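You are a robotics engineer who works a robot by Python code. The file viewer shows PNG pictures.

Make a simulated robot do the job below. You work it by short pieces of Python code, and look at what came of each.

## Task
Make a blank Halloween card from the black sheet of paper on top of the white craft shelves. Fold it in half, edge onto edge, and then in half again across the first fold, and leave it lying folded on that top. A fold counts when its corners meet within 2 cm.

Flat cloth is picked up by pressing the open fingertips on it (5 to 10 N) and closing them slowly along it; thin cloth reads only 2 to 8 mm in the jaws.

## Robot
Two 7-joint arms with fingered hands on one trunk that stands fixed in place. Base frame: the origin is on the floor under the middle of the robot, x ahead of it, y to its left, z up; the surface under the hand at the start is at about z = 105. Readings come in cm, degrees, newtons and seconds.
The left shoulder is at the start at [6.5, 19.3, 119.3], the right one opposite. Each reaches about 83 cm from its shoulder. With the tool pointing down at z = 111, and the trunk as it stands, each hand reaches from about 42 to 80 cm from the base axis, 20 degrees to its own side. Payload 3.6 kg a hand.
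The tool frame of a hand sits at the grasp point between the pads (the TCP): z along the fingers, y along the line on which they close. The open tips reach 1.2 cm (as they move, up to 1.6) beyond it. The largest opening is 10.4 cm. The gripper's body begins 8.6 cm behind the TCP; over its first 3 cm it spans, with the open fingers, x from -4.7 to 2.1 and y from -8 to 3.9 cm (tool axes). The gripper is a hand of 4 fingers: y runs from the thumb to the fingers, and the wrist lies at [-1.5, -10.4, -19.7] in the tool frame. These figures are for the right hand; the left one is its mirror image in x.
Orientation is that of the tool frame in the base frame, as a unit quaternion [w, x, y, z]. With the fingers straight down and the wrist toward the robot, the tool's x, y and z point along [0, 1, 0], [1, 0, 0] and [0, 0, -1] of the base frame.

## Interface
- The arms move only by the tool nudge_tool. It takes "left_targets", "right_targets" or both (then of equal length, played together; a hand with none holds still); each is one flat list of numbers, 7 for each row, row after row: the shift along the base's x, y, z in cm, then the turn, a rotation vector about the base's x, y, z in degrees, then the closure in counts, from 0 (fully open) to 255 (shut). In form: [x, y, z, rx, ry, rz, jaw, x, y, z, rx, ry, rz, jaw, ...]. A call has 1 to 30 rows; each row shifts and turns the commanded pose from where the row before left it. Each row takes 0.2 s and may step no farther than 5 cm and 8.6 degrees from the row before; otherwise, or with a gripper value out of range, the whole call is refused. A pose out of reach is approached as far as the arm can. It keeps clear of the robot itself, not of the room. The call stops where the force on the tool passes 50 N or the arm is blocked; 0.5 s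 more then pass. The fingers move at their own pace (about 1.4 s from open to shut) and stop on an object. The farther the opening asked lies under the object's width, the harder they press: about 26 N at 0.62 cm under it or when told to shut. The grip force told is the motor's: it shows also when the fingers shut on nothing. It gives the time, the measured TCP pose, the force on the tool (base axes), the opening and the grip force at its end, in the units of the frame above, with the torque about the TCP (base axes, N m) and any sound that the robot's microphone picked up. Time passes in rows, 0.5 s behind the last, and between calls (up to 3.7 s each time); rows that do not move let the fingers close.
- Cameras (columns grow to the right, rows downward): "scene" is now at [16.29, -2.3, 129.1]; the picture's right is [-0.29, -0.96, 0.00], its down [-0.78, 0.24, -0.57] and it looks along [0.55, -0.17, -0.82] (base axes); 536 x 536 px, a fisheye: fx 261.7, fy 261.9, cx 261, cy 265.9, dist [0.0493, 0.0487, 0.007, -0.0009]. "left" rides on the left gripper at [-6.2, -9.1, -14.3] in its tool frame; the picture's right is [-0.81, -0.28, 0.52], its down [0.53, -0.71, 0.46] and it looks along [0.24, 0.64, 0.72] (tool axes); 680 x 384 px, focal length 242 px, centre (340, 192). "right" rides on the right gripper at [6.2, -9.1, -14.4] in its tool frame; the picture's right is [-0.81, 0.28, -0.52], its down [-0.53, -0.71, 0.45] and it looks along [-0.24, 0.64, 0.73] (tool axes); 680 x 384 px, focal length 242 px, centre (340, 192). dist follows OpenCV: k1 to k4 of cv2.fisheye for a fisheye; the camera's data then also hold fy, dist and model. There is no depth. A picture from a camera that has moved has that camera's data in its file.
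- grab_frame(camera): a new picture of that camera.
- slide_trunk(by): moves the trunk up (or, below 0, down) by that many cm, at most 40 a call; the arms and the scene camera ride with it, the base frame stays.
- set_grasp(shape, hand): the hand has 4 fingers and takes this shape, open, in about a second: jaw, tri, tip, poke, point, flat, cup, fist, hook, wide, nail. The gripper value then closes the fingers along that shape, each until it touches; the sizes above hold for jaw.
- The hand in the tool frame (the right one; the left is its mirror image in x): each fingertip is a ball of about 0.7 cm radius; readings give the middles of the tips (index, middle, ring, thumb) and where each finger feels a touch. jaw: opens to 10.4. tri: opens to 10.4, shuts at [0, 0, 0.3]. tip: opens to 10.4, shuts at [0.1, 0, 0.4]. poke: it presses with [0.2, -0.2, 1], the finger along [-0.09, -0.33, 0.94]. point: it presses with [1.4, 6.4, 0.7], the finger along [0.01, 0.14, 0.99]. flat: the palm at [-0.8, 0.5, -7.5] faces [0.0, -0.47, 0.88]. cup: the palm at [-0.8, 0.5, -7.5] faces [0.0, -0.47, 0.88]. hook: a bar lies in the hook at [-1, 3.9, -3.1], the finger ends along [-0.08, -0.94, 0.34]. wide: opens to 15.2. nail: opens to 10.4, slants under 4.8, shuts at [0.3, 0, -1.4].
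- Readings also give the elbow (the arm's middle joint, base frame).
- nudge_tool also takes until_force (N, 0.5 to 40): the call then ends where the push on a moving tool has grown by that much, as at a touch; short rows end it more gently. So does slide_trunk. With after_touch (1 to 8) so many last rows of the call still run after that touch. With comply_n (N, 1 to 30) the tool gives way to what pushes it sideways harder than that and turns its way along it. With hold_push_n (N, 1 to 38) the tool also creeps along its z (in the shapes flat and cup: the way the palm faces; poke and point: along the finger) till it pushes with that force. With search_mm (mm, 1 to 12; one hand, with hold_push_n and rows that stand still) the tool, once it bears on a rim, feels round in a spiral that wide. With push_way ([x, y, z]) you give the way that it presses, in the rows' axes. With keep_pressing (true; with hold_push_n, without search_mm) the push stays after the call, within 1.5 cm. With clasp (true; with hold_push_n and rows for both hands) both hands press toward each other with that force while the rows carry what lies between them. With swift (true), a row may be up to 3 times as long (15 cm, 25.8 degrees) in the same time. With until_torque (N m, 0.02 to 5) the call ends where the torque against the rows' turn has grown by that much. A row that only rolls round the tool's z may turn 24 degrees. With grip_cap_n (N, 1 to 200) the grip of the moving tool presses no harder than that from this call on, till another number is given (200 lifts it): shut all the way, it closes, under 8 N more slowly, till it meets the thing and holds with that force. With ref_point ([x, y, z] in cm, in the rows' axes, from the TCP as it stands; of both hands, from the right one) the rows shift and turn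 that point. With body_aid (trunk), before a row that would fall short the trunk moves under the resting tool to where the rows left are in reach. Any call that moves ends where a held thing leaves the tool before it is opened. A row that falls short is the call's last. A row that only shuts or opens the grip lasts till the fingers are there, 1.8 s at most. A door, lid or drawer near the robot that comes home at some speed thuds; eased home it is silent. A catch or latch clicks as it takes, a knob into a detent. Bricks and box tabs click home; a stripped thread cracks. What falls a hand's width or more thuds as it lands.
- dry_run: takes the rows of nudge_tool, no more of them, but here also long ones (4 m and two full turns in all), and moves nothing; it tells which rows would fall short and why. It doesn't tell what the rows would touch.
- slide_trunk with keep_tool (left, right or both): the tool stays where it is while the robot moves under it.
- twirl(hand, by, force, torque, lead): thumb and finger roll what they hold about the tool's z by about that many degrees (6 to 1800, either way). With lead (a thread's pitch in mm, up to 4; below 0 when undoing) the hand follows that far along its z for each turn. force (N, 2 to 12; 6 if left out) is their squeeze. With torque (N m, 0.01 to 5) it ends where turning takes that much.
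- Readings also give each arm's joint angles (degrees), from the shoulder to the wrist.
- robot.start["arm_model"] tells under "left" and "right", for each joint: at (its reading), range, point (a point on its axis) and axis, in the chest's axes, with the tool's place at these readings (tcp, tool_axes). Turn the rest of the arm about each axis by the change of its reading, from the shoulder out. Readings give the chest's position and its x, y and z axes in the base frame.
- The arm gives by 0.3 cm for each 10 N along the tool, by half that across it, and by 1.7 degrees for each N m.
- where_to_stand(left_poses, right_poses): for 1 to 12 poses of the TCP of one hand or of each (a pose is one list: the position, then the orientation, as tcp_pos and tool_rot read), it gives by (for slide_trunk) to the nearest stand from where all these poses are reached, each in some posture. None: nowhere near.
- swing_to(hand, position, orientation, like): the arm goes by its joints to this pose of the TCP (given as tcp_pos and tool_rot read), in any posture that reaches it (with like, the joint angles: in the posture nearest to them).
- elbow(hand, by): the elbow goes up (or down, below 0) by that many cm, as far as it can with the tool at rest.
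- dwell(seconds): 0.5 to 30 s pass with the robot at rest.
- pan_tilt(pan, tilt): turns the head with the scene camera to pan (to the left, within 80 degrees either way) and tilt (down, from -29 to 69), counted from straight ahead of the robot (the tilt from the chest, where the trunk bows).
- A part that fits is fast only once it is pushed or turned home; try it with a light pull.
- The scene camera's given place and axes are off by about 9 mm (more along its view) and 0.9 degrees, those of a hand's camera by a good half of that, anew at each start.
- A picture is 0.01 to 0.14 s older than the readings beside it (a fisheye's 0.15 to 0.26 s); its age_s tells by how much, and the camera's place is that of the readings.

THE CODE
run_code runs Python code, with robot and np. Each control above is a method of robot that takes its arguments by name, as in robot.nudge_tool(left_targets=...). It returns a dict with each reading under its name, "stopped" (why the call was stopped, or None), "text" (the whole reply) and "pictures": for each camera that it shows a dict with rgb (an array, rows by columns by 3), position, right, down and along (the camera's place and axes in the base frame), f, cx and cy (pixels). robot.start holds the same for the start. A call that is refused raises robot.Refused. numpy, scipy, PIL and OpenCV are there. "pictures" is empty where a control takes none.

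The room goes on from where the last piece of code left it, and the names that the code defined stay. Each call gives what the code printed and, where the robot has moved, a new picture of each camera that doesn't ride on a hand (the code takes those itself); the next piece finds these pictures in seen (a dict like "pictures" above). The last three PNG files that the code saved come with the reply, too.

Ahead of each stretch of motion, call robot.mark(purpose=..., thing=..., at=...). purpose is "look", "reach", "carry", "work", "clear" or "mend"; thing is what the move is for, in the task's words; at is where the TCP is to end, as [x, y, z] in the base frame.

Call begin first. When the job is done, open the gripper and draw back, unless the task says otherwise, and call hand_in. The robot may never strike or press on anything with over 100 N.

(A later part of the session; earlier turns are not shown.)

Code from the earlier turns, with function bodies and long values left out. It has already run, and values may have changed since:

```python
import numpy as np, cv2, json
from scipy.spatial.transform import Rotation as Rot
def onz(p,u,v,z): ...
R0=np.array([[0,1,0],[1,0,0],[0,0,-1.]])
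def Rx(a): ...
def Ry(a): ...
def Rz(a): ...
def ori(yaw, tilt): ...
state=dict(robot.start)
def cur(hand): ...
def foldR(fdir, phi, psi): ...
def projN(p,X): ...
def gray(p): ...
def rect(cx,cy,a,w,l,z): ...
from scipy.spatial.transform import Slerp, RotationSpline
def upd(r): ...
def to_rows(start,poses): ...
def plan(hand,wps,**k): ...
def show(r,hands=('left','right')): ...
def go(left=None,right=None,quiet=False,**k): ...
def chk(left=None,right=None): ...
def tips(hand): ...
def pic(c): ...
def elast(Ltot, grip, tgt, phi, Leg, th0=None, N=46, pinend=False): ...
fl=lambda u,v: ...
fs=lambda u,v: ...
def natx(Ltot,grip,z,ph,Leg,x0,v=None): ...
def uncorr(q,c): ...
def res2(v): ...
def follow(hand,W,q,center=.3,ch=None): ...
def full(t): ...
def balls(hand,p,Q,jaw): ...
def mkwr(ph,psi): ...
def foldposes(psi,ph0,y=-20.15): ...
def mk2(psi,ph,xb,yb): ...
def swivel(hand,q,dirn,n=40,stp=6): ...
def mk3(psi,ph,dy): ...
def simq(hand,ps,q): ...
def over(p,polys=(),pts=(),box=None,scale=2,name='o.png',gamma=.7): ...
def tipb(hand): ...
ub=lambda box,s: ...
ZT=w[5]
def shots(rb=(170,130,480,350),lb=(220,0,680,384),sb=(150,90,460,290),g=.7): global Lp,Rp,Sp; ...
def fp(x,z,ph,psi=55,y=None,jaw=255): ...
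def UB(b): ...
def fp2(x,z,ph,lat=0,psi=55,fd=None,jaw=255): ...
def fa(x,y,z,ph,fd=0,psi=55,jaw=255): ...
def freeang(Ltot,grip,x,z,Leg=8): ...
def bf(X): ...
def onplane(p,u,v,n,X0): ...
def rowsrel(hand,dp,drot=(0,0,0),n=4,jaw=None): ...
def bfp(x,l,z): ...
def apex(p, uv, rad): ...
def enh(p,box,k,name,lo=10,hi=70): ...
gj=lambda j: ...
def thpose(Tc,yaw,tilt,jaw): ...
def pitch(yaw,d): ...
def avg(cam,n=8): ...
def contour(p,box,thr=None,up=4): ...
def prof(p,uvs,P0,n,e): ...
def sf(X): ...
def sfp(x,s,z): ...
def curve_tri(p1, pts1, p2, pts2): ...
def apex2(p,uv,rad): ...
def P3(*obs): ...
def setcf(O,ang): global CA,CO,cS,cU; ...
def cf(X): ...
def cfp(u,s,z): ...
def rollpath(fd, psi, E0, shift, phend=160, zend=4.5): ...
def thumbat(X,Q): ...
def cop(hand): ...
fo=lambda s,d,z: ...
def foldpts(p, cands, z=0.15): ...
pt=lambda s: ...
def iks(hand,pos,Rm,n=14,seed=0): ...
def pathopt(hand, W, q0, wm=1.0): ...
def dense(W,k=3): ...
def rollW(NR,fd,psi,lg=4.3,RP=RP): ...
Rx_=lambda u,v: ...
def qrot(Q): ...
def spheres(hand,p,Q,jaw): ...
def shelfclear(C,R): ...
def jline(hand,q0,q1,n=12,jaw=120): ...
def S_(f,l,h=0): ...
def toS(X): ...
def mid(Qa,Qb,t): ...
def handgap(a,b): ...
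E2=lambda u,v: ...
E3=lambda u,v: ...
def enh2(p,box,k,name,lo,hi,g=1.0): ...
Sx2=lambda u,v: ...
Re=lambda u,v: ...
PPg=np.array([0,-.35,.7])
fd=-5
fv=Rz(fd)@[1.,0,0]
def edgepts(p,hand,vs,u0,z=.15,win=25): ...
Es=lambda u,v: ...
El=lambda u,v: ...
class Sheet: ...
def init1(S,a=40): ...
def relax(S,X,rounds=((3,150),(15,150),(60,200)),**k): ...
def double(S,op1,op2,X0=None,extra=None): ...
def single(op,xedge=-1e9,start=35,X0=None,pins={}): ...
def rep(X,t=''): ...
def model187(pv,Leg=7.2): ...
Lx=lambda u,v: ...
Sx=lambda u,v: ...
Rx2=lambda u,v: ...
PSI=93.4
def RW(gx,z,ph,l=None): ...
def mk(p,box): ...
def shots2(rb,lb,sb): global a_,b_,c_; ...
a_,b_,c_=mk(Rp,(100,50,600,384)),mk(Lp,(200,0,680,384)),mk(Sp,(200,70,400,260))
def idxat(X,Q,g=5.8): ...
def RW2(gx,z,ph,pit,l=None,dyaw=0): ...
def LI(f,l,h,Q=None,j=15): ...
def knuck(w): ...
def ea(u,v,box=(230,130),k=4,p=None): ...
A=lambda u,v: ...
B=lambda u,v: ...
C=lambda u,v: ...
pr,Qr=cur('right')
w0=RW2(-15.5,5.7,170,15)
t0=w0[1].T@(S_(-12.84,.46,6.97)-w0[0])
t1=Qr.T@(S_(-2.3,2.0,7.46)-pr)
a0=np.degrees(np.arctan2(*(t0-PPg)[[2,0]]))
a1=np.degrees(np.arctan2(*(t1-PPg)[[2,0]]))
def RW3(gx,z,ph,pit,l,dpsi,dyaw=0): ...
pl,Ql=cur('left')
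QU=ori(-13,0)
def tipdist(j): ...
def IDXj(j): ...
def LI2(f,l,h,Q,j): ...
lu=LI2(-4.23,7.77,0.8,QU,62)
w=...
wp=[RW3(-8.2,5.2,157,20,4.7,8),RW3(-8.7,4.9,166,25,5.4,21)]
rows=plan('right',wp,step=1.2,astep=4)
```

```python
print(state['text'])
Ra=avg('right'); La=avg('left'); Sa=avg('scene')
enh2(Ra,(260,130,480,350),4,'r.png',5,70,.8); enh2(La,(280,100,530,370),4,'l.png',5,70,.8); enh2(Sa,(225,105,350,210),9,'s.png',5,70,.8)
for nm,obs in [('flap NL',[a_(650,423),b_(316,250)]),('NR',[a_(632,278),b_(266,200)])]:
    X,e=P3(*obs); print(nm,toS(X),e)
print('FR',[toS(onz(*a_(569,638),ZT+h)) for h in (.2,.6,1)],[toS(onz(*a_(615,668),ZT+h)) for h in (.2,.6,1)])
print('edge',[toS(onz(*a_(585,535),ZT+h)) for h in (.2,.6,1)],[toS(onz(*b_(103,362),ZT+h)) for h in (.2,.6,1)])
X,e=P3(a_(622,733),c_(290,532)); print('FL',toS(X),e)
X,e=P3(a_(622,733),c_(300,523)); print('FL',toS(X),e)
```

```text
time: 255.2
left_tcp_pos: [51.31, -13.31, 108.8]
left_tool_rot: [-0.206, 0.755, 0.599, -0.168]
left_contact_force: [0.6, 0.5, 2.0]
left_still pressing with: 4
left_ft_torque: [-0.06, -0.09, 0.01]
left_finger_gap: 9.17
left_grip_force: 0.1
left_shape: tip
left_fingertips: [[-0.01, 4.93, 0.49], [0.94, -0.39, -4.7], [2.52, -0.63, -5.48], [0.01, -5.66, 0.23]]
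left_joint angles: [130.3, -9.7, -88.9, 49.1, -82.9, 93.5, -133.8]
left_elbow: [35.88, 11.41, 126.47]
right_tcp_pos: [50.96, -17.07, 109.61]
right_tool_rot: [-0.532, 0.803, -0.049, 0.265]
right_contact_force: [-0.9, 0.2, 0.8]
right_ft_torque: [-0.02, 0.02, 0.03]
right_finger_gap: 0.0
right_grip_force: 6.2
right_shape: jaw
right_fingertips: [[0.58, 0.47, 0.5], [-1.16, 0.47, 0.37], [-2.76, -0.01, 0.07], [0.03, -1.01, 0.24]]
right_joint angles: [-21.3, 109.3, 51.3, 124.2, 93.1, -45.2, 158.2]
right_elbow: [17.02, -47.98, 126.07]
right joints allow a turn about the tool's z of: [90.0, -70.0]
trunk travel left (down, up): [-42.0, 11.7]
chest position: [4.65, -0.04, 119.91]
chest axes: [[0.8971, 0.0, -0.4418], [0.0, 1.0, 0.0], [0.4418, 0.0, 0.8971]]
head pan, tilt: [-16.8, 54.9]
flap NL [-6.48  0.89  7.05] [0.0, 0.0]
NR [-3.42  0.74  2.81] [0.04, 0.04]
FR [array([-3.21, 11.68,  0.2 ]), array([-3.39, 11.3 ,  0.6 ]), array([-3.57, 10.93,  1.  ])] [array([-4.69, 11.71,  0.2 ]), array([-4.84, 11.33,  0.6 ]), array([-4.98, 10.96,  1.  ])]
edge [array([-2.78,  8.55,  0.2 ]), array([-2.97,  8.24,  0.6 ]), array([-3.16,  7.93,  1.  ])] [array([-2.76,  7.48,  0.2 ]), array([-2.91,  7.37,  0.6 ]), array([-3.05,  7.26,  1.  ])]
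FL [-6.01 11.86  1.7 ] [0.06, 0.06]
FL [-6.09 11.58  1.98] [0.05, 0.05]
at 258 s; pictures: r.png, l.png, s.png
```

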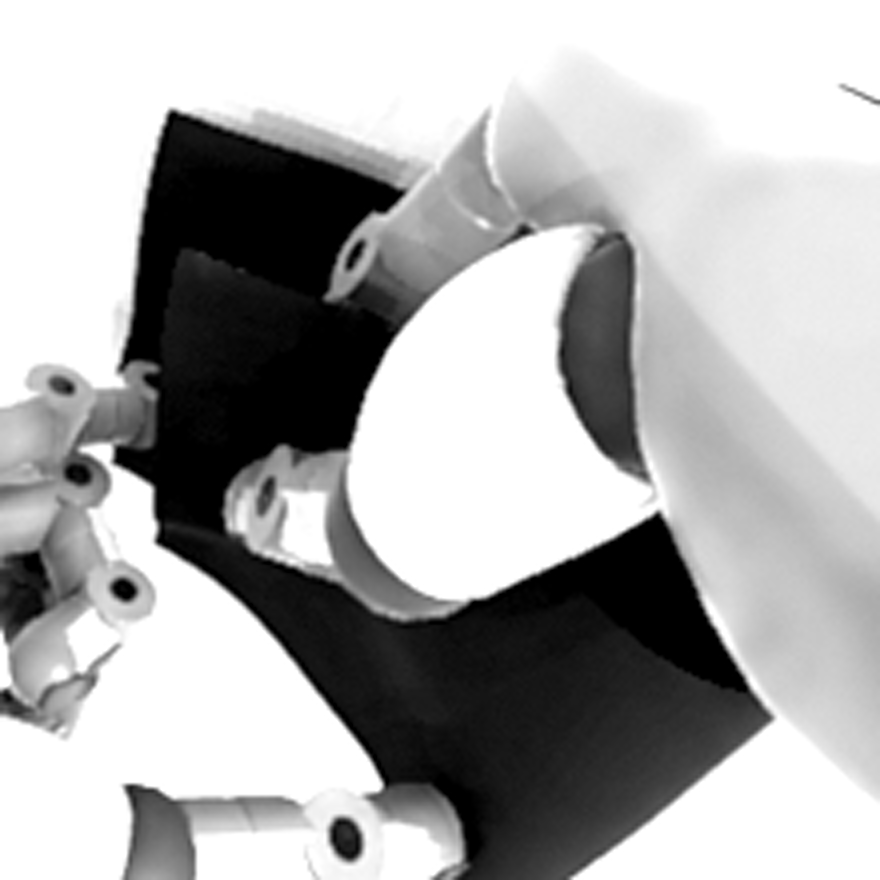

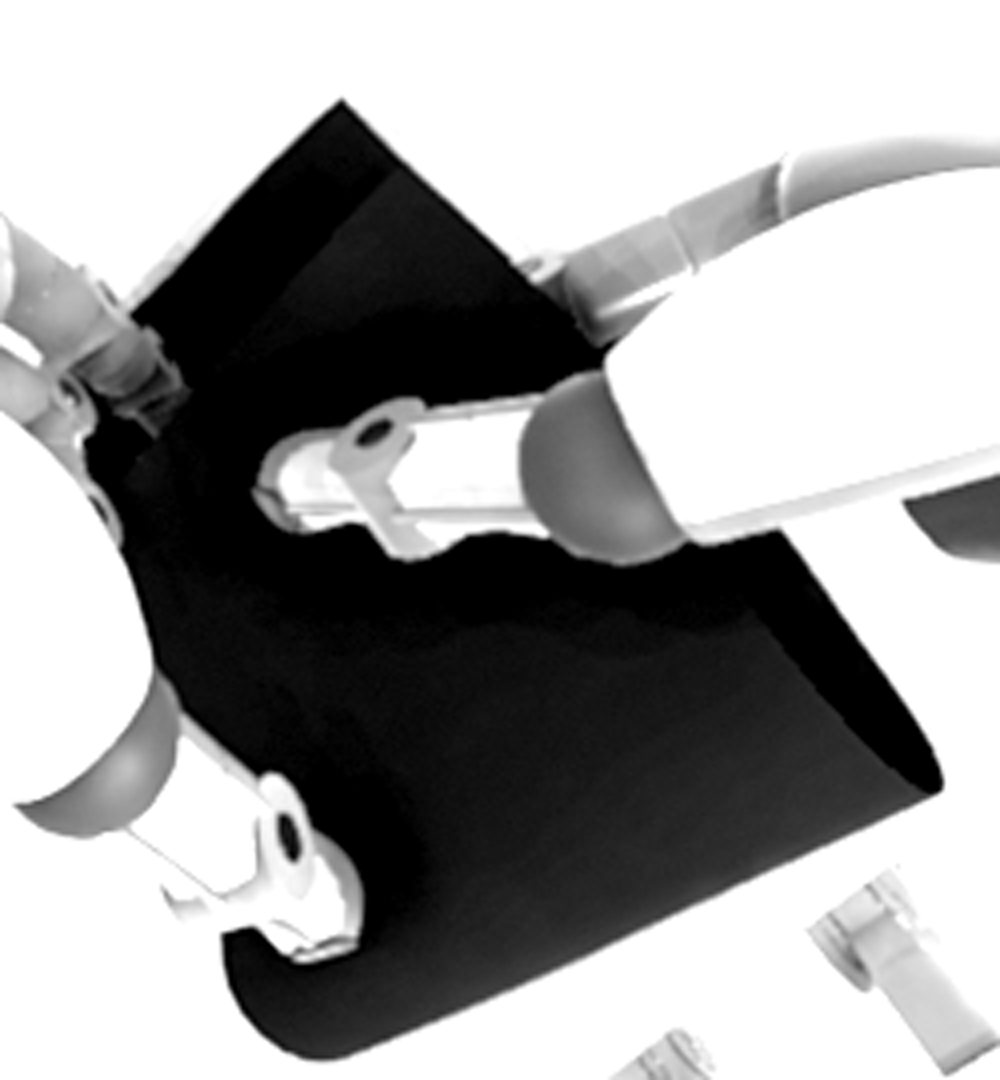

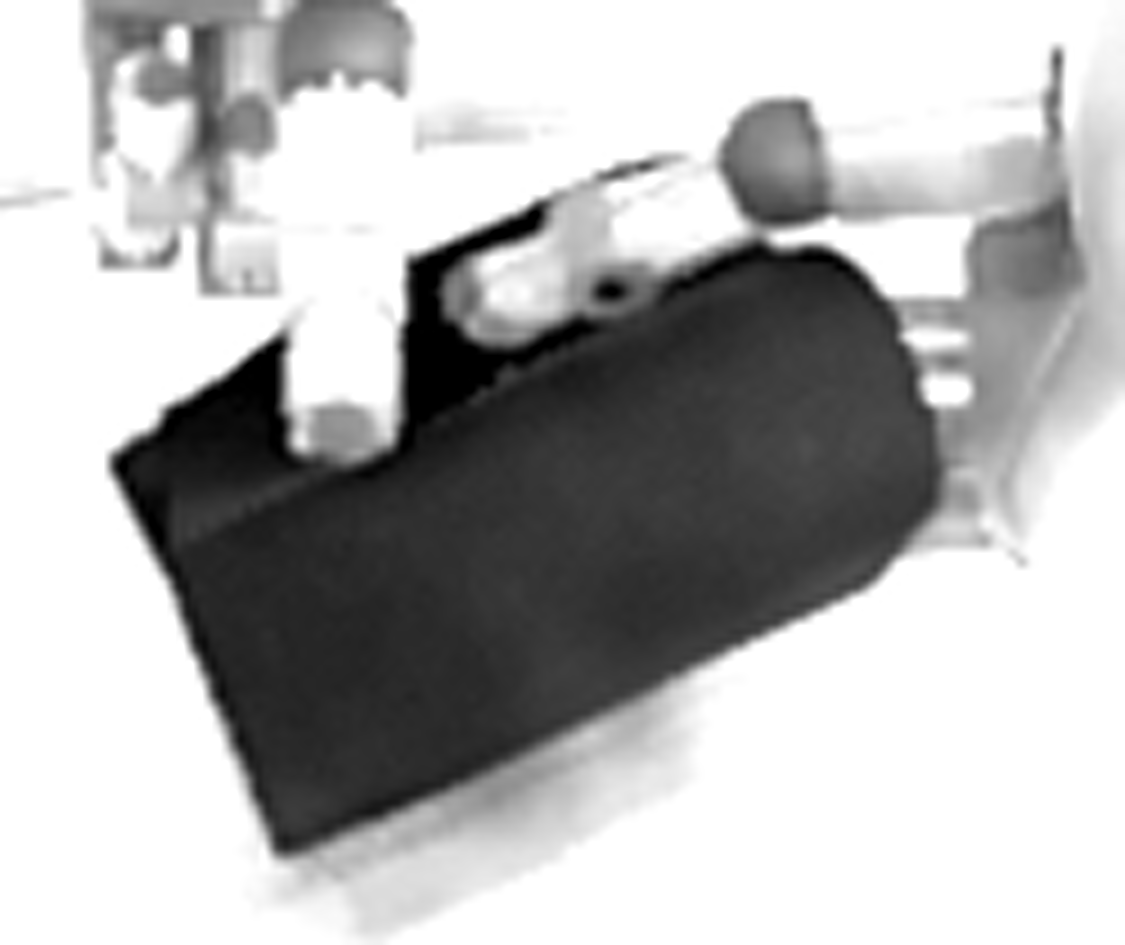

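```python
r=robot.grab_frame(camera='right'); print(r.keys()); print(r['text'])
```

```text
dict_keys(['stopped', 'text', 'taken', 'pictures'])
taken
at 260 s; pictures: none, as the robot has not moved
```

```python
r=upd(robot.dwell(seconds=0.5)); print(r['text']); print([toS(x) for x in tips('left')])
```

```text
time: 261.2
left_tcp_pos: [51.16, -13.4, 108.65]
left_tool_rot: [-0.207, 0.755, 0.599, -0.169]
left_contact_force: [0.4, -0.1, 2.5]
left_mean force: [-0.32, -0.15, 3.46]
left_still pressing with: 4
left_ft_torque: [-0.02, -0.04, 0.0]
left_finger_gap: 9.06
left_grip_force: 0.1
left_shape: tip
left_fingertips: [[0.0, 4.84, 0.46], [0.94, -0.39, -4.7], [2.52, -0.63, -5.48], [0.03, -5.7, 0.37]]
left_joint angles: [130.2, -9.7, -88.9, 49.1, -82.9, 93.5, -133.8]
left_elbow: [36.15, 10.97, 126.43]
right_tcp_pos: [50.96, -17.05, 109.61]
right_tool_rot: [-0.532, 0.803, -0.049, 0.266]
right_contact_force: [-1.4, 0.6, 0.3]
right_mean force: [-0.13, 0.22, 0.71]
right_ft_torque: [0.0, -0.01, 0.02]
right_finger_gap: 0.0
right_grip_force: 5.5
right_shape: jaw
right_fingertips: [[0.58, 0.47, 0.5], [-1.16, 0.47, 0.37], [-2.76, -0.01, 0.07], [0.03, -1.01, 0.24]]
right_joint angles: [-21.3, 109.3, 51.3, 124.2, 93.1, -45.1, 158.2]
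right_elbow: [17.02, -47.98, 126.07]
trunk travel left (down, up): [-42.0, 11.7]
chest position: [4.64, -0.03, 119.91]
chest axes: [[0.8972, 0.0, -0.4417], [0.0, 1.0, -0.0001], [0.4417, 0.0001, 0.8972]]
head pan, tilt: [-16.8, 54.9]
[array([-5.23,  7.7 ,  0.99]), array([-6.9 ,  8.94,  8.1 ]), array([-6.49, 10.48,  8.88]), array([-14.12,   9.03,   6.5 ])]
at 261 s; pictures: scene
```

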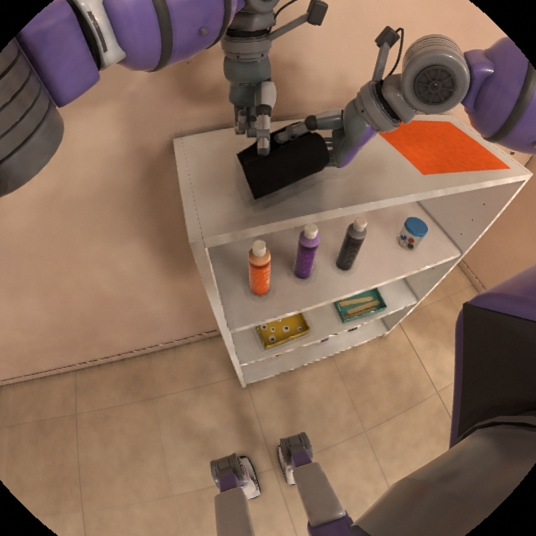

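```python
pl,Ql=cur('left'); Xi=tips('left')[0].copy()
def QL(yaw,tilt,lean=0): return Rz(yaw)@Rx(-lean)@Ry(-tilt)@R0
print((QL(0,0,10)@[0,0,-1]).round(2))
I0=np.array([0,4.84,.46]); I1=np.array([0,4.78,.40])
n=12; poses=[]
r0=Rot.from_matrix(Ql); r1=Rot.from_matrix(QL(-13,-1,6)); sl=Slerp([0,1],Rot.concatenate([r0,r1]))
for i in range(1,n+1):
    u=i/n; u=0.5*u+0.5*(3*u*u-2*u**3); Q=sl(u).as_matrix(); j=15+45*min(1,u*1.5); I=I0+(I1-I0)*u
    X=Xi+[0,0,-0.12*u]
    poses.append((X-Q@I,Q,j))
    if i%3==0: print(toS(poses[-1][0]+Q@np.array([0,-5.7+(j-15)*.0208,.3])),handgap((poses[-1][0],Q,j),(*cur('right'),255)))
rows=to_rows((pl,Ql),poses)
print(full(chk(left=rows)))
```

```text
[0.   0.17 0.98]
[-14.36   9.07   5.41] (np.float64(2.9), (np.int64(19), np.int64(19)))
[-14.52   9.11   3.76] (np.float64(3.5), (np.int64(12), np.int64(8)))
[-14.6    9.09   2.19] (np.float64(3.2), (np.int64(2), np.int64(0)))
[-14.68   9.06   1.14] (np.float64(3.0), (np.int64(2), np.int64(0)))
every row is in reach
at 261 s; pictures: scene
```

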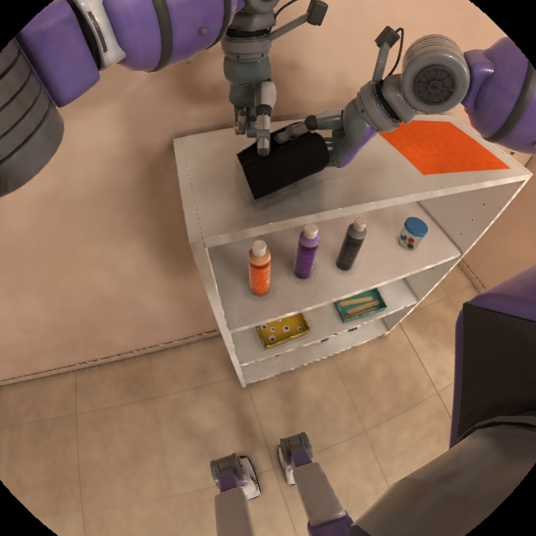

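```python
robot.mark(purpose='work',thing='black sheet of paper',at=list(poses[-1][0]))
r=go(left=rows,hold_push_n=5,push_way=[0,0,-1],keep_pressing=True)
print([toS(x) for x in tips('left')],state['right_contact_force'],state['left_ft_torque'],toS(cop('left')))
shots2((150,130,470,384),(260,80,580,360),(210,90,360,220))
```

```text
t 264.4 stopped None
  left [50.34, -12.94, 106.62] [0.025, 0.783, 0.62, -0.046] F [-1.5, 1.4, 2.6] gap 7.05 8.1 q [131.5, 9.0, -94.0, 96.4, -109.4, 73.0, -98.4]
   > left joints allow a turn about the tool's z of: [50.0, -80.0]
[array([-6.67,  8.  ,  1.32]), array([-9.92, 10.05,  6.82]), array([-10.18,  11.81,   7.4 ]), array([-14.31,   9.34,   1.62])] [2.3, -0.8, 1.6] [0.0, 0.09, -0.08] [-12.39   7.55   0.2 ]
at 264 s; pictures: scene, r.png, l.png, s.png
```

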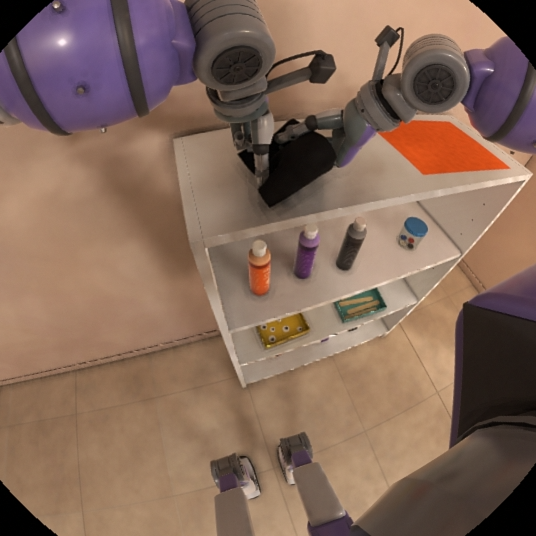

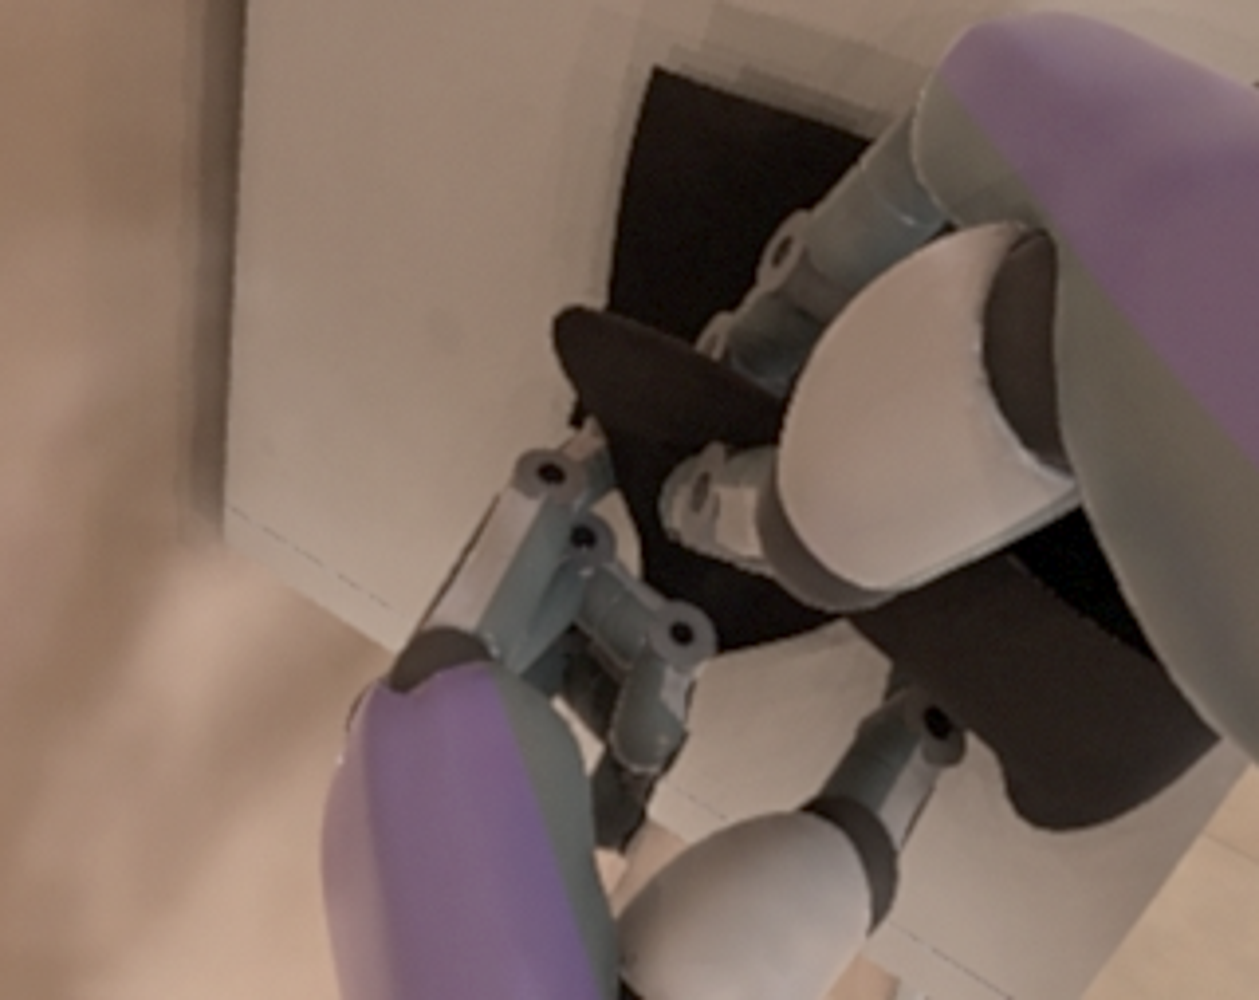

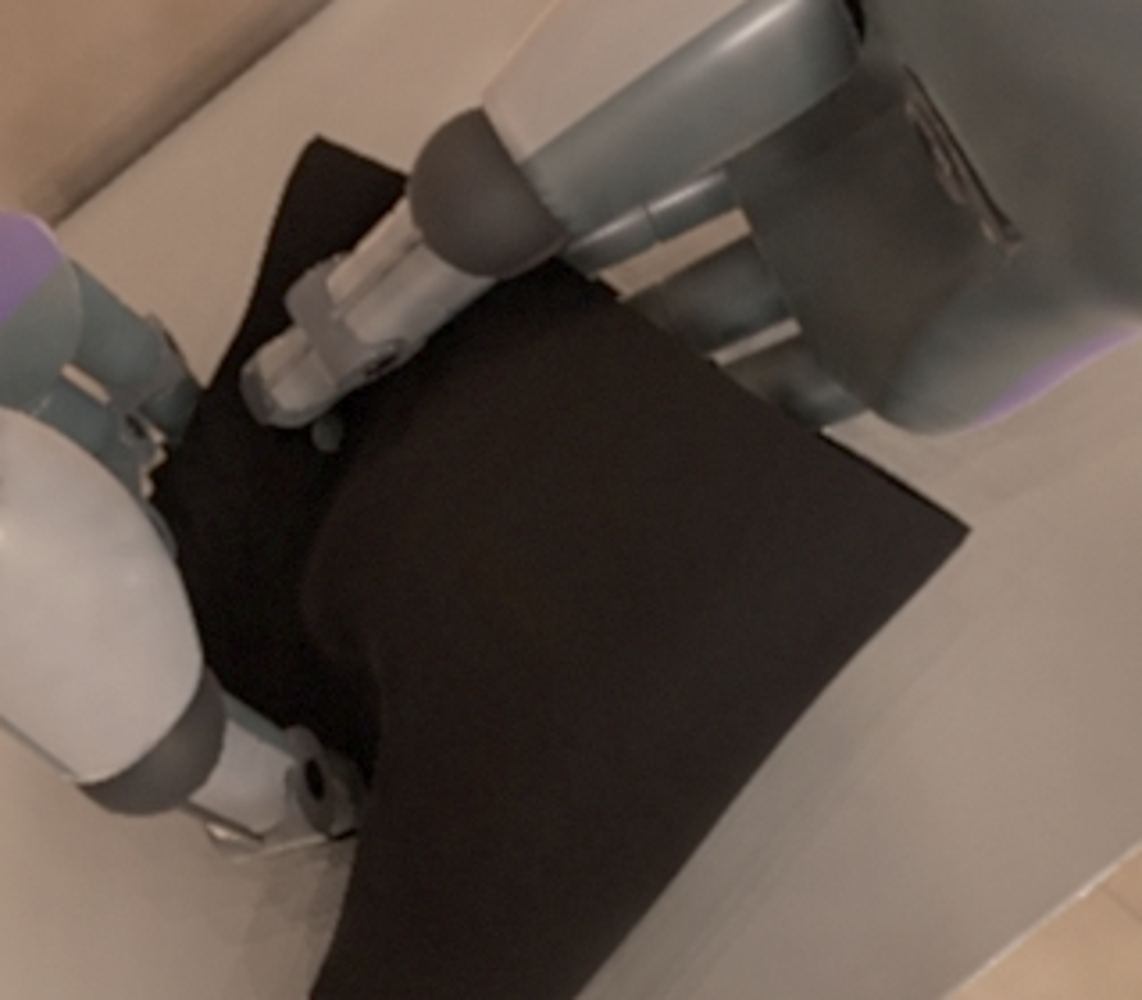

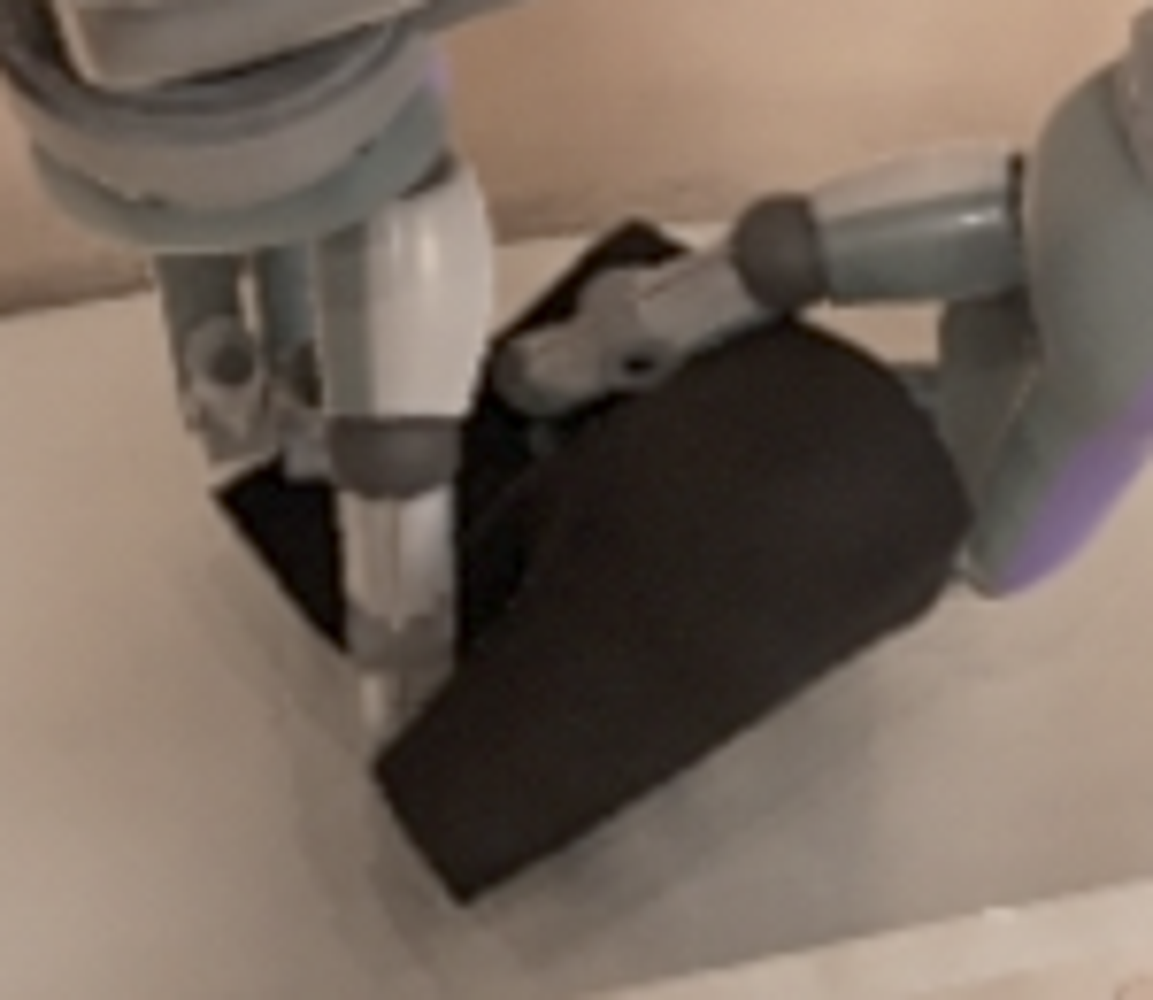

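```python
print(state['text'])
Ra=avg('right'); La=avg('left'); Sa=avg('scene')
enh2(Ra,(250,130,480,360),4,'r.png',5,80,.8); enh2(La,(280,100,550,384),4,'l.png',5,80,.8); enh2(Sa,(225,105,350,215),9,'s.png',5,80,.8)
for nm,obs in [('flap NL',[a_(575,308),b_(318,136),c_(637,220)]),('loopR',[a_(1220,740),b_(970,530)])]:
    X,e=P3(*obs); print(nm,toS(X),e)
for h in (0.2,1,2,3): print(h,'NR',toS(onz(*a_(654,66),ZT+h)),'FR',toS(onz(*c_(213,492),ZT+h)),'apexL',toS(onz(*c_(463,905),ZT+h)),toS(onz(*c_(374,770),ZT+h)))
```

```text
time: 264.4
left_tcp_pos: [50.34, -12.94, 106.62]
left_tool_rot: [0.025, 0.783, 0.62, -0.046]
left_contact_force: [-1.5, 1.4, 2.6]
left_still pressing with: 5
left_ft_torque: [0.0, 0.09, -0.08]
left_finger_gap: 7.05
left_grip_force: 8.1
left_shape: tip
left_fingertips: [[-0.13, 3.36, 0.48], [0.86, -0.25, -5.08], [2.5, -0.77, -5.83], [0.08, -4.4, 0.3]]
left_joint angles: [131.5, 9.0, -94.0, 96.4, -109.4, 73.0, -98.4]
left_elbow: [37.02, 21.23, 126.92]
right_tcp_pos: [51.02, -17.08, 109.67]
right_tool_rot: [-0.532, 0.803, -0.049, 0.266]
right_contact_force: [2.3, -0.8, 1.6]
right_ft_torque: [-0.05, 0.02, -0.04]
right_finger_gap: 0.0
right_grip_force: 5.3
right_shape: jaw
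right_fingertips: [[0.62, 0.37, 0.36], [-1.16, 0.47, 0.37], [-2.76, -0.01, 0.07], [-0.06, -1.03, 0.29]]
right_joint angles: [-21.3, 109.4, 51.3, 124.0, 93.2, -45.1, 158.2]
right_elbow: [17.01, -47.74, 126.24]
left joints allow a turn about the tool's z of: [50.0, -80.0]
trunk travel left (down, up): [-42.0, 11.7]
chest position: [4.64, -0.02, 119.92]
chest axes: [[0.8972, -0.0001, -0.4416], [0.0, 1.0, -0.0002], [0.4416, 0.0002, 0.8972]]
head pan, tilt: [-16.8, 54.9]
flap NL [-5.99  2.41  7.17] [0.14, 0.08, 0.07]
loopR [-17.34   1.47   8.85] [0.7, 0.7]
0.2 NR [-2.96  0.3   0.2 ] FR [-3.19 11.28  0.2 ] apexL [-18.64   9.22   0.2 ] [-14.44   9.93   0.2 ]
1 NR [-3.33  0.02  1.  ] FR [-4.57 11.44  1.  ] apexL [-19.51   9.45   1.  ] [-15.45  10.14   1.  ]
2 NR [-3.78 -0.32  2.  ] FR [-6.3  11.65  2.  ] apexL [-20.59   9.75   2.  ] [-16.71  10.4    2.  ]
3 NR [-4.24 -0.66  3.  ] FR [-8.02 11.86  3.  ] apexL [-21.68  10.04   3.  ] [-17.97  10.67   3.  ]
at 265 s; pictures: r.png, l.png, s.png
```

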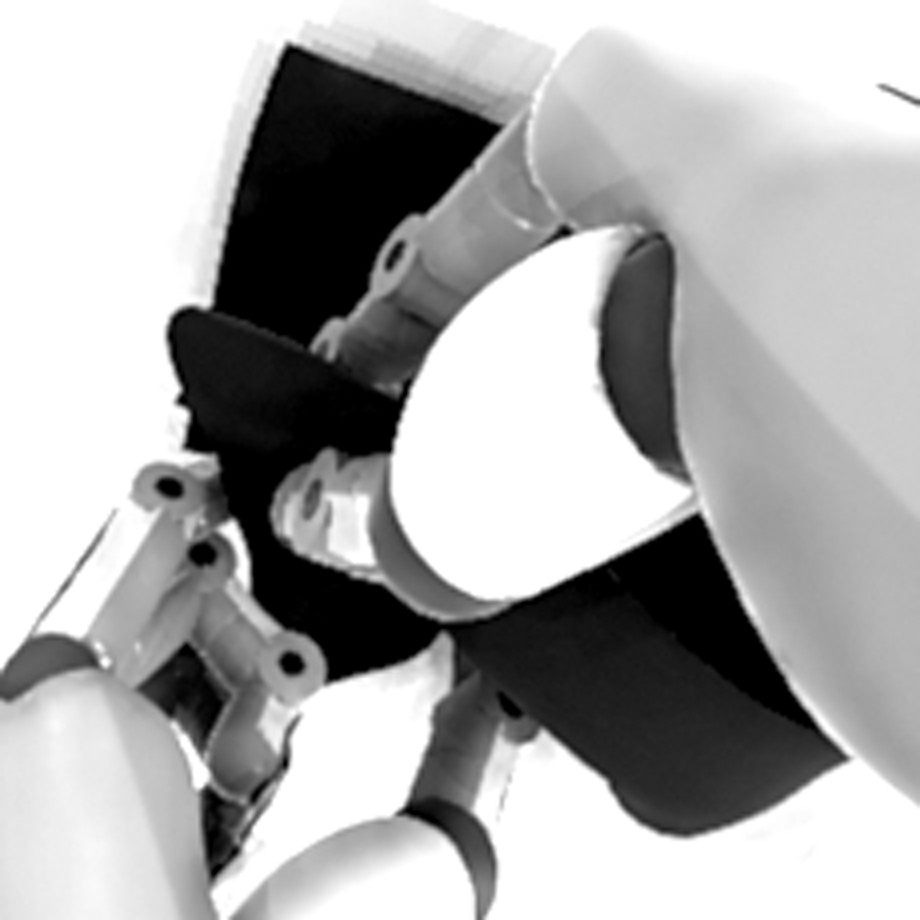

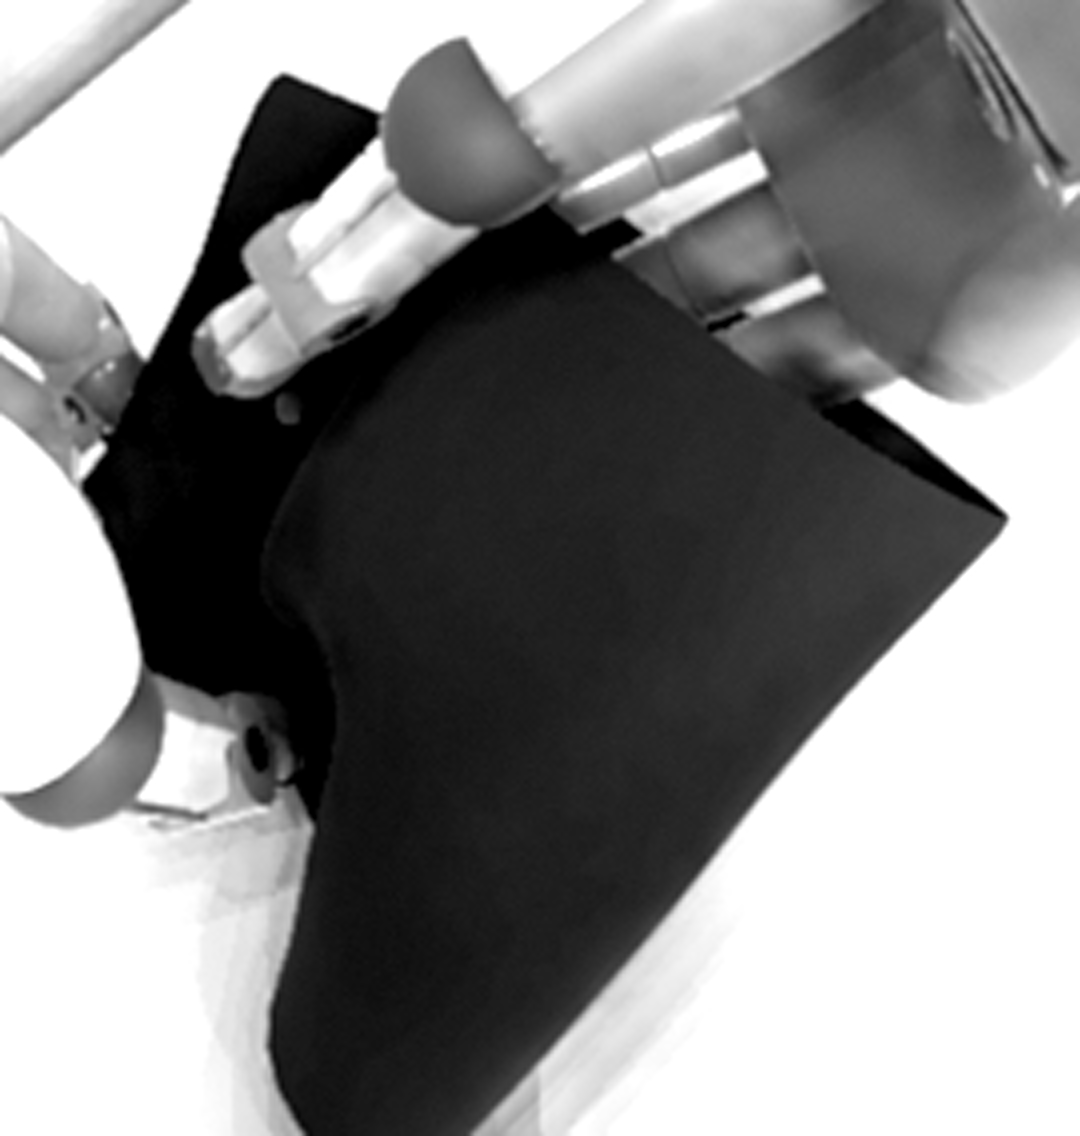

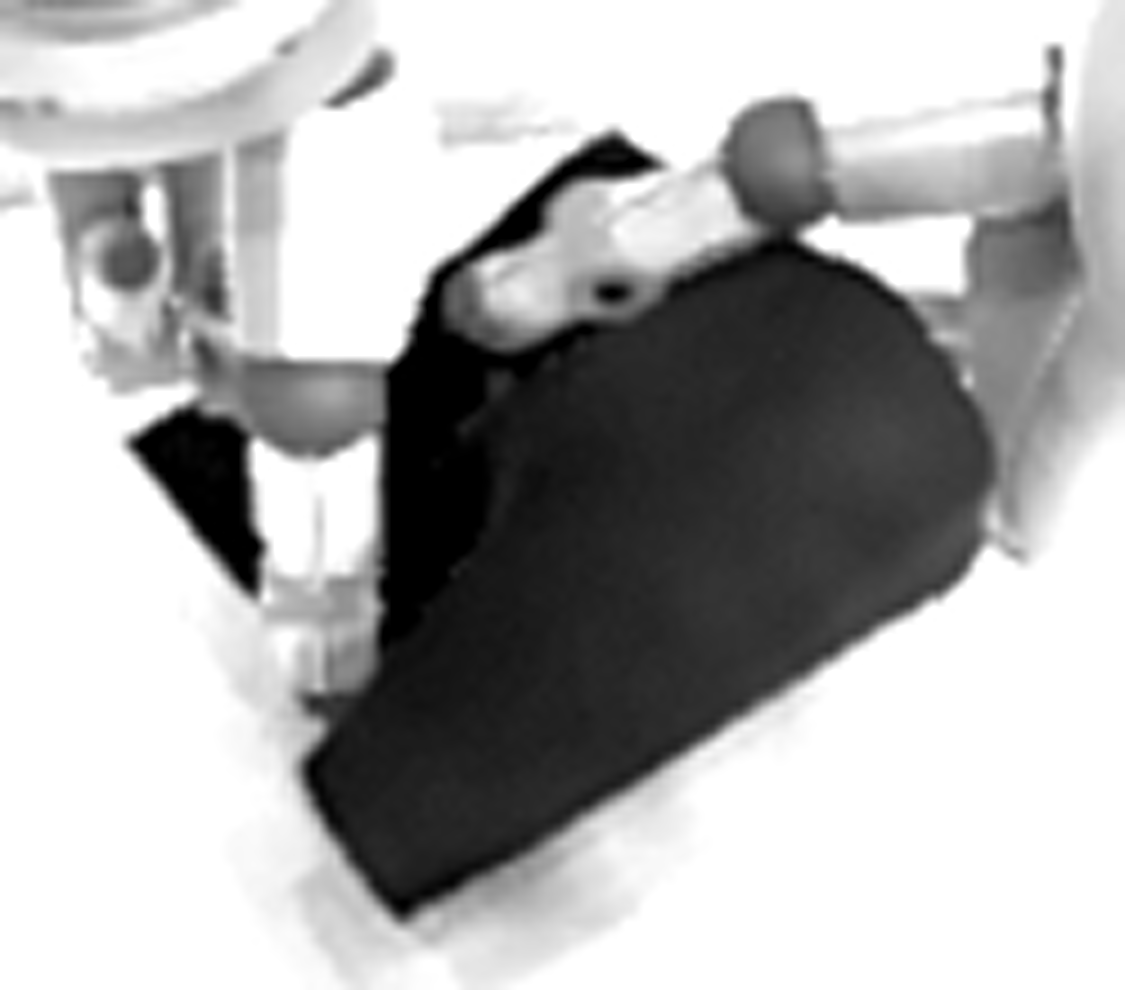

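```python
A=lambda u,v: ea(u,v,(250,130),4,Ra); B=lambda u,v: ea(u,v,(280,100),4,La); C=lambda u,v: ea(u,v,(225,105),9,Sa)
for nm,uv in [('far edge',(213,305)),('far edge',(187,445)),('end',(215,450)),('end',(245,550)),('end',(255,600)),('left',(325,680)),('left',(400,657)),('left',(445,635)),('bulge',(540,728)),('bulge',(615,785)),('bulge',(680,833))]:
    print(nm,uv,[toS(onz(*A(*uv),ZT+h)) for h in (0.3,1.5,3,4.5)])
for nm,uv in [('end',(150,365)),('end',(85,487)),('edge',(290,790)),('edge',(320,825)),('edge',(272,1040))]:
    print(nm,uv,[toS(onz(*B(*uv),ZT+h)) for h in (0.3,1.5,3,4.5)])
for X in tips('left'): print(toS(X),((projN(Ra,X)-[250,130]+.5)*4).round(),((projN(La,X)-[280,100]+.5)*4).round(),((projN(Sa,X)-[225,105]+.5)*9).round())
for X in tips('right'): print(toS(X),((projN(Ra,X)-[250,130]+.5)*4).round(),((projN(La,X)-[280,100]+.5)*4).round(),((projN(Sa,X)-[225,105]+.5)*9).round())
```

```text
far edge (213, 305) [array([-3.69,  6.14,  0.3 ]), array([-4.2 ,  5.35,  1.5 ]), array([-4.83,  4.36,  3.  ]), array([-5.46,  3.37,  4.5 ])]
far edge (187, 445) [array([-4.23, 10.34,  0.3 ]), array([-4.7 ,  9.28,  1.5 ]), array([-5.29,  7.96,  3.  ]), array([-5.89,  6.64,  4.5 ])]
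end (215, 450) [array([-5.01,  9.99,  0.3 ]), array([-5.43,  8.95,  1.5 ]), array([-5.96,  7.66,  3.  ]), array([-6.49,  6.36,  4.5 ])]
end (245, 550) [array([-6.75, 12.35,  0.3 ]), array([-7.07, 11.16,  1.5 ]), array([-7.46,  9.68,  3.  ]), array([-7.85,  8.2 ,  4.5 ])]
end (255, 600) [array([-7.53, 13.67,  0.3 ]), array([-7.79, 12.4 ,  1.5 ]), array([-8.12, 10.82,  3.  ]), array([-8.45,  9.23,  4.5 ])]
left (325, 680) [array([-10.15,  14.72,   0.3 ]), array([-10.25,  13.39,   1.5 ]), array([-10.37,  11.72,   3.  ]), array([-10.49,  10.05,   4.5 ])]
left (400, 657) [array([-11.59,  12.57,   0.3 ]), array([-11.6 ,  11.37,   1.5 ]), array([-11.61,   9.87,   3.  ]), array([-11.62,   8.37,   4.5 ])]
left (445, 635) [array([-12.3 ,  11.15,   0.3 ]), array([-12.26,  10.04,   1.5 ]), array([-12.22,   8.65,   3.  ]), array([-12.17,   7.27,   4.5 ])]
bulge (540, 728) [array([-15.32,  12.05,   0.3 ]), array([-15.09,  10.88,   1.5 ]), array([-14.81,   9.43,   3.  ]), array([-14.52,   7.97,   4.5 ])]
bulge (615, 785) [array([-17.43,  12.3 ,   0.3 ]), array([-17.07,  11.12,   1.5 ]), array([-16.62,   9.64,   3.  ]), array([-16.17,   8.16,   4.5 ])]
bulge (680, 833) [array([-19.19,  12.47,   0.3 ]), array([-18.72,  11.28,   1.5 ]), array([-18.13,   9.78,   3.  ]), array([-17.54,   8.29,   4.5 ])]
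end (150, 365) [array([-3.04,  8.16,  0.3 ]), array([-4.2 ,  7.91,  1.5 ]), array([-5.64,  7.6 ,  3.  ]), array([-7.09,  7.29,  4.5 ])]
end (85, 487) [array([-5.05, 10.89,  0.3 ]), array([-6.06, 10.45,  1.5 ]), array([-7.33,  9.9 ,  3.  ]), array([-8.6 ,  9.35,  4.5 ])]
edge (290, 790) [array([-13.52,   9.47,   0.3 ]), array([-13.94,   9.13,   1.5 ]), array([-14.47,   8.71,   3.  ]), array([-14.99,   8.28,   4.5 ])]
edge (320, 825) [array([-14.3 ,   9.25,   0.3 ]), array([-14.66,   8.93,   1.5 ]), array([-15.12,   8.52,   3.  ]), array([-15.58,   8.12,   4.5 ])]
edge (272, 1040) [array([-16.61,  11.45,   0.3 ]), array([-16.81,  10.97,   1.5 ]), array([-17.07,  10.37,   3.  ]), array([-17.32,   9.77,   4.5 ])]
[-6.67  8.    1.32] [273. 443.] [191. 446.] [315. 458.]
[-9.92 10.05  6.82] [248. 746.] [-10. 515.] [230. 280.]
[-10.18  11.81   7.4 ] [218. 834.] [-127.  581.] [122. 267.]
[-14.31   9.34   1.62] [536. 669.] [287. 818.] [336. 688.]
[-8.14  4.58  4.7 ] [308. 429.] [291. 309.] [523. 314.]
[-9.68  5.05  3.94] [384. 470.] [324. 404.] [519. 396.]
[-11.33   5.45   3.85] [453. 526.] [352. 490.] [524. 450.]
[-9.11  5.28  5.7 ] [316. 510.] [257. 337.] [501. 290.]
at 265 s; pictures: none, as the robot has not moved
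```

```python
pl,Ql=cur('left')
def IDXj(j): return np.array([0.0,5.72-(j-15)*0.0208,0.32])
def THj(j): return np.array([0.0,-5.68+(j-15)*0.0208,0.28])
def LI2(f,l,h,Q,j): return (S_(f,l,h)-Q@IDXj(j),Q,j)
def LT(f,l,h,Q,j): return (S_(f,l,h)-Q@THj(j),Q,j)
for yaw,tilt,lean in [(3,-32,6),(3,-32,12),(0,-32,10),(6,-30,12)]:
    wp=[LI2(-5.0,8.0,0.85,QL(-13,-8,6),40),LI2(-4.3,8.0,.85,QL(-11,-27,8),20),LI2(-4.0,8.0,.85,QL(yaw,tilt,lean),20)]
    w=wp[-1]; print(yaw,tilt,lean,toS(w[0]+w[1]@THj(20)),handgap(w,(*cur('right'),255)),full(chk(left=plan('left',wp,step=1.5,astep=5))))
```

```text
3 -32 6 [-13.46   7.3    6.78] (np.float64(2.7), (np.int64(13), np.int64(13))) every row is in reach
3 -32 12 [-13.55   7.91   6.68] (np.float64(3.4), (np.int64(13), np.int64(13))) every row is in reach
0 -32 10 [-13.52   8.21   6.72] (np.float64(3.5), (np.int64(13), np.int64(13))) every row is in reach
6 -30 12 [-13.72   7.3    6.36] (np.float64(3.0), (np.int64(13), np.int64(13))) every row is in reach
at 265 s; pictures: scene
```

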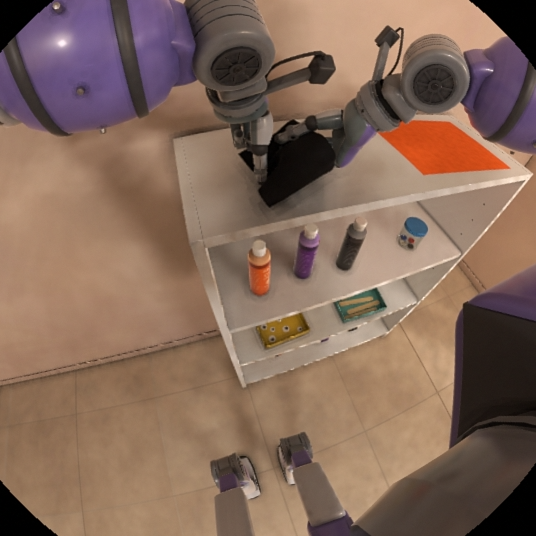

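```python
wp=[LI2(-4.7,8.0,0.85,QL(-13,-15,6),40),LI2(-4.2,8.0,.85,QL(-9,-28,6),20),LI2(-4.0,8.0,.85,QL(5,-32,5),20)]
w=wp[-1]; print(toS(w[0]+w[1]@THj(20)),handgap(w,(*cur('right'),255)))
rows=plan('left',wp,step=1.5,astep=5); print(len(rows),full(chk(left=rows)))
robot.mark(purpose='mend',thing='black sheet of paper',at=list(w[0]))
r=go(left=rows,hold_push_n=3,push_way=[0,0,-1],keep_pressing=True,grip_cap_n=2)
print([toS(x) for x in tips('left')],state['left_fingertips'],state['right_contact_force'])
shots2((150,110,490,384),(260,60,620,384),(200,80,370,220))
```

```text
[-13.42   6.87   6.79] (np.float64(2.3), (np.int64(13), np.int64(13)))
11 every row is in reach
t 267.6 stopped None
  left [51.81, -14.2, 108.92] [-0.152, 0.658, 0.701, -0.229] F [1.1, 0.3, 4.7] gap 9.22 0.0 q [129.8, -7.3, -88.5, 51.7, -82.0, 91.3, -115.0]
   > left joints allow a turn about the tool's z of: [60.0, -20.0]
[array([-4.18,  8.02,  1.19]), array([-6.53,  9.14,  8.25]), array([-6.63, 10.83,  8.98]), array([-13.21,   6.94,   6.79])] [[0.01, 5.16, 0.32], [0.89, -0.4, -4.68], [2.5, -0.69, -5.53], [0.03, -5.52, 0.28]] [-0.9, 0.9, 0.6]
at 268 s; pictures: scene, r.png, l.png, s.png
```

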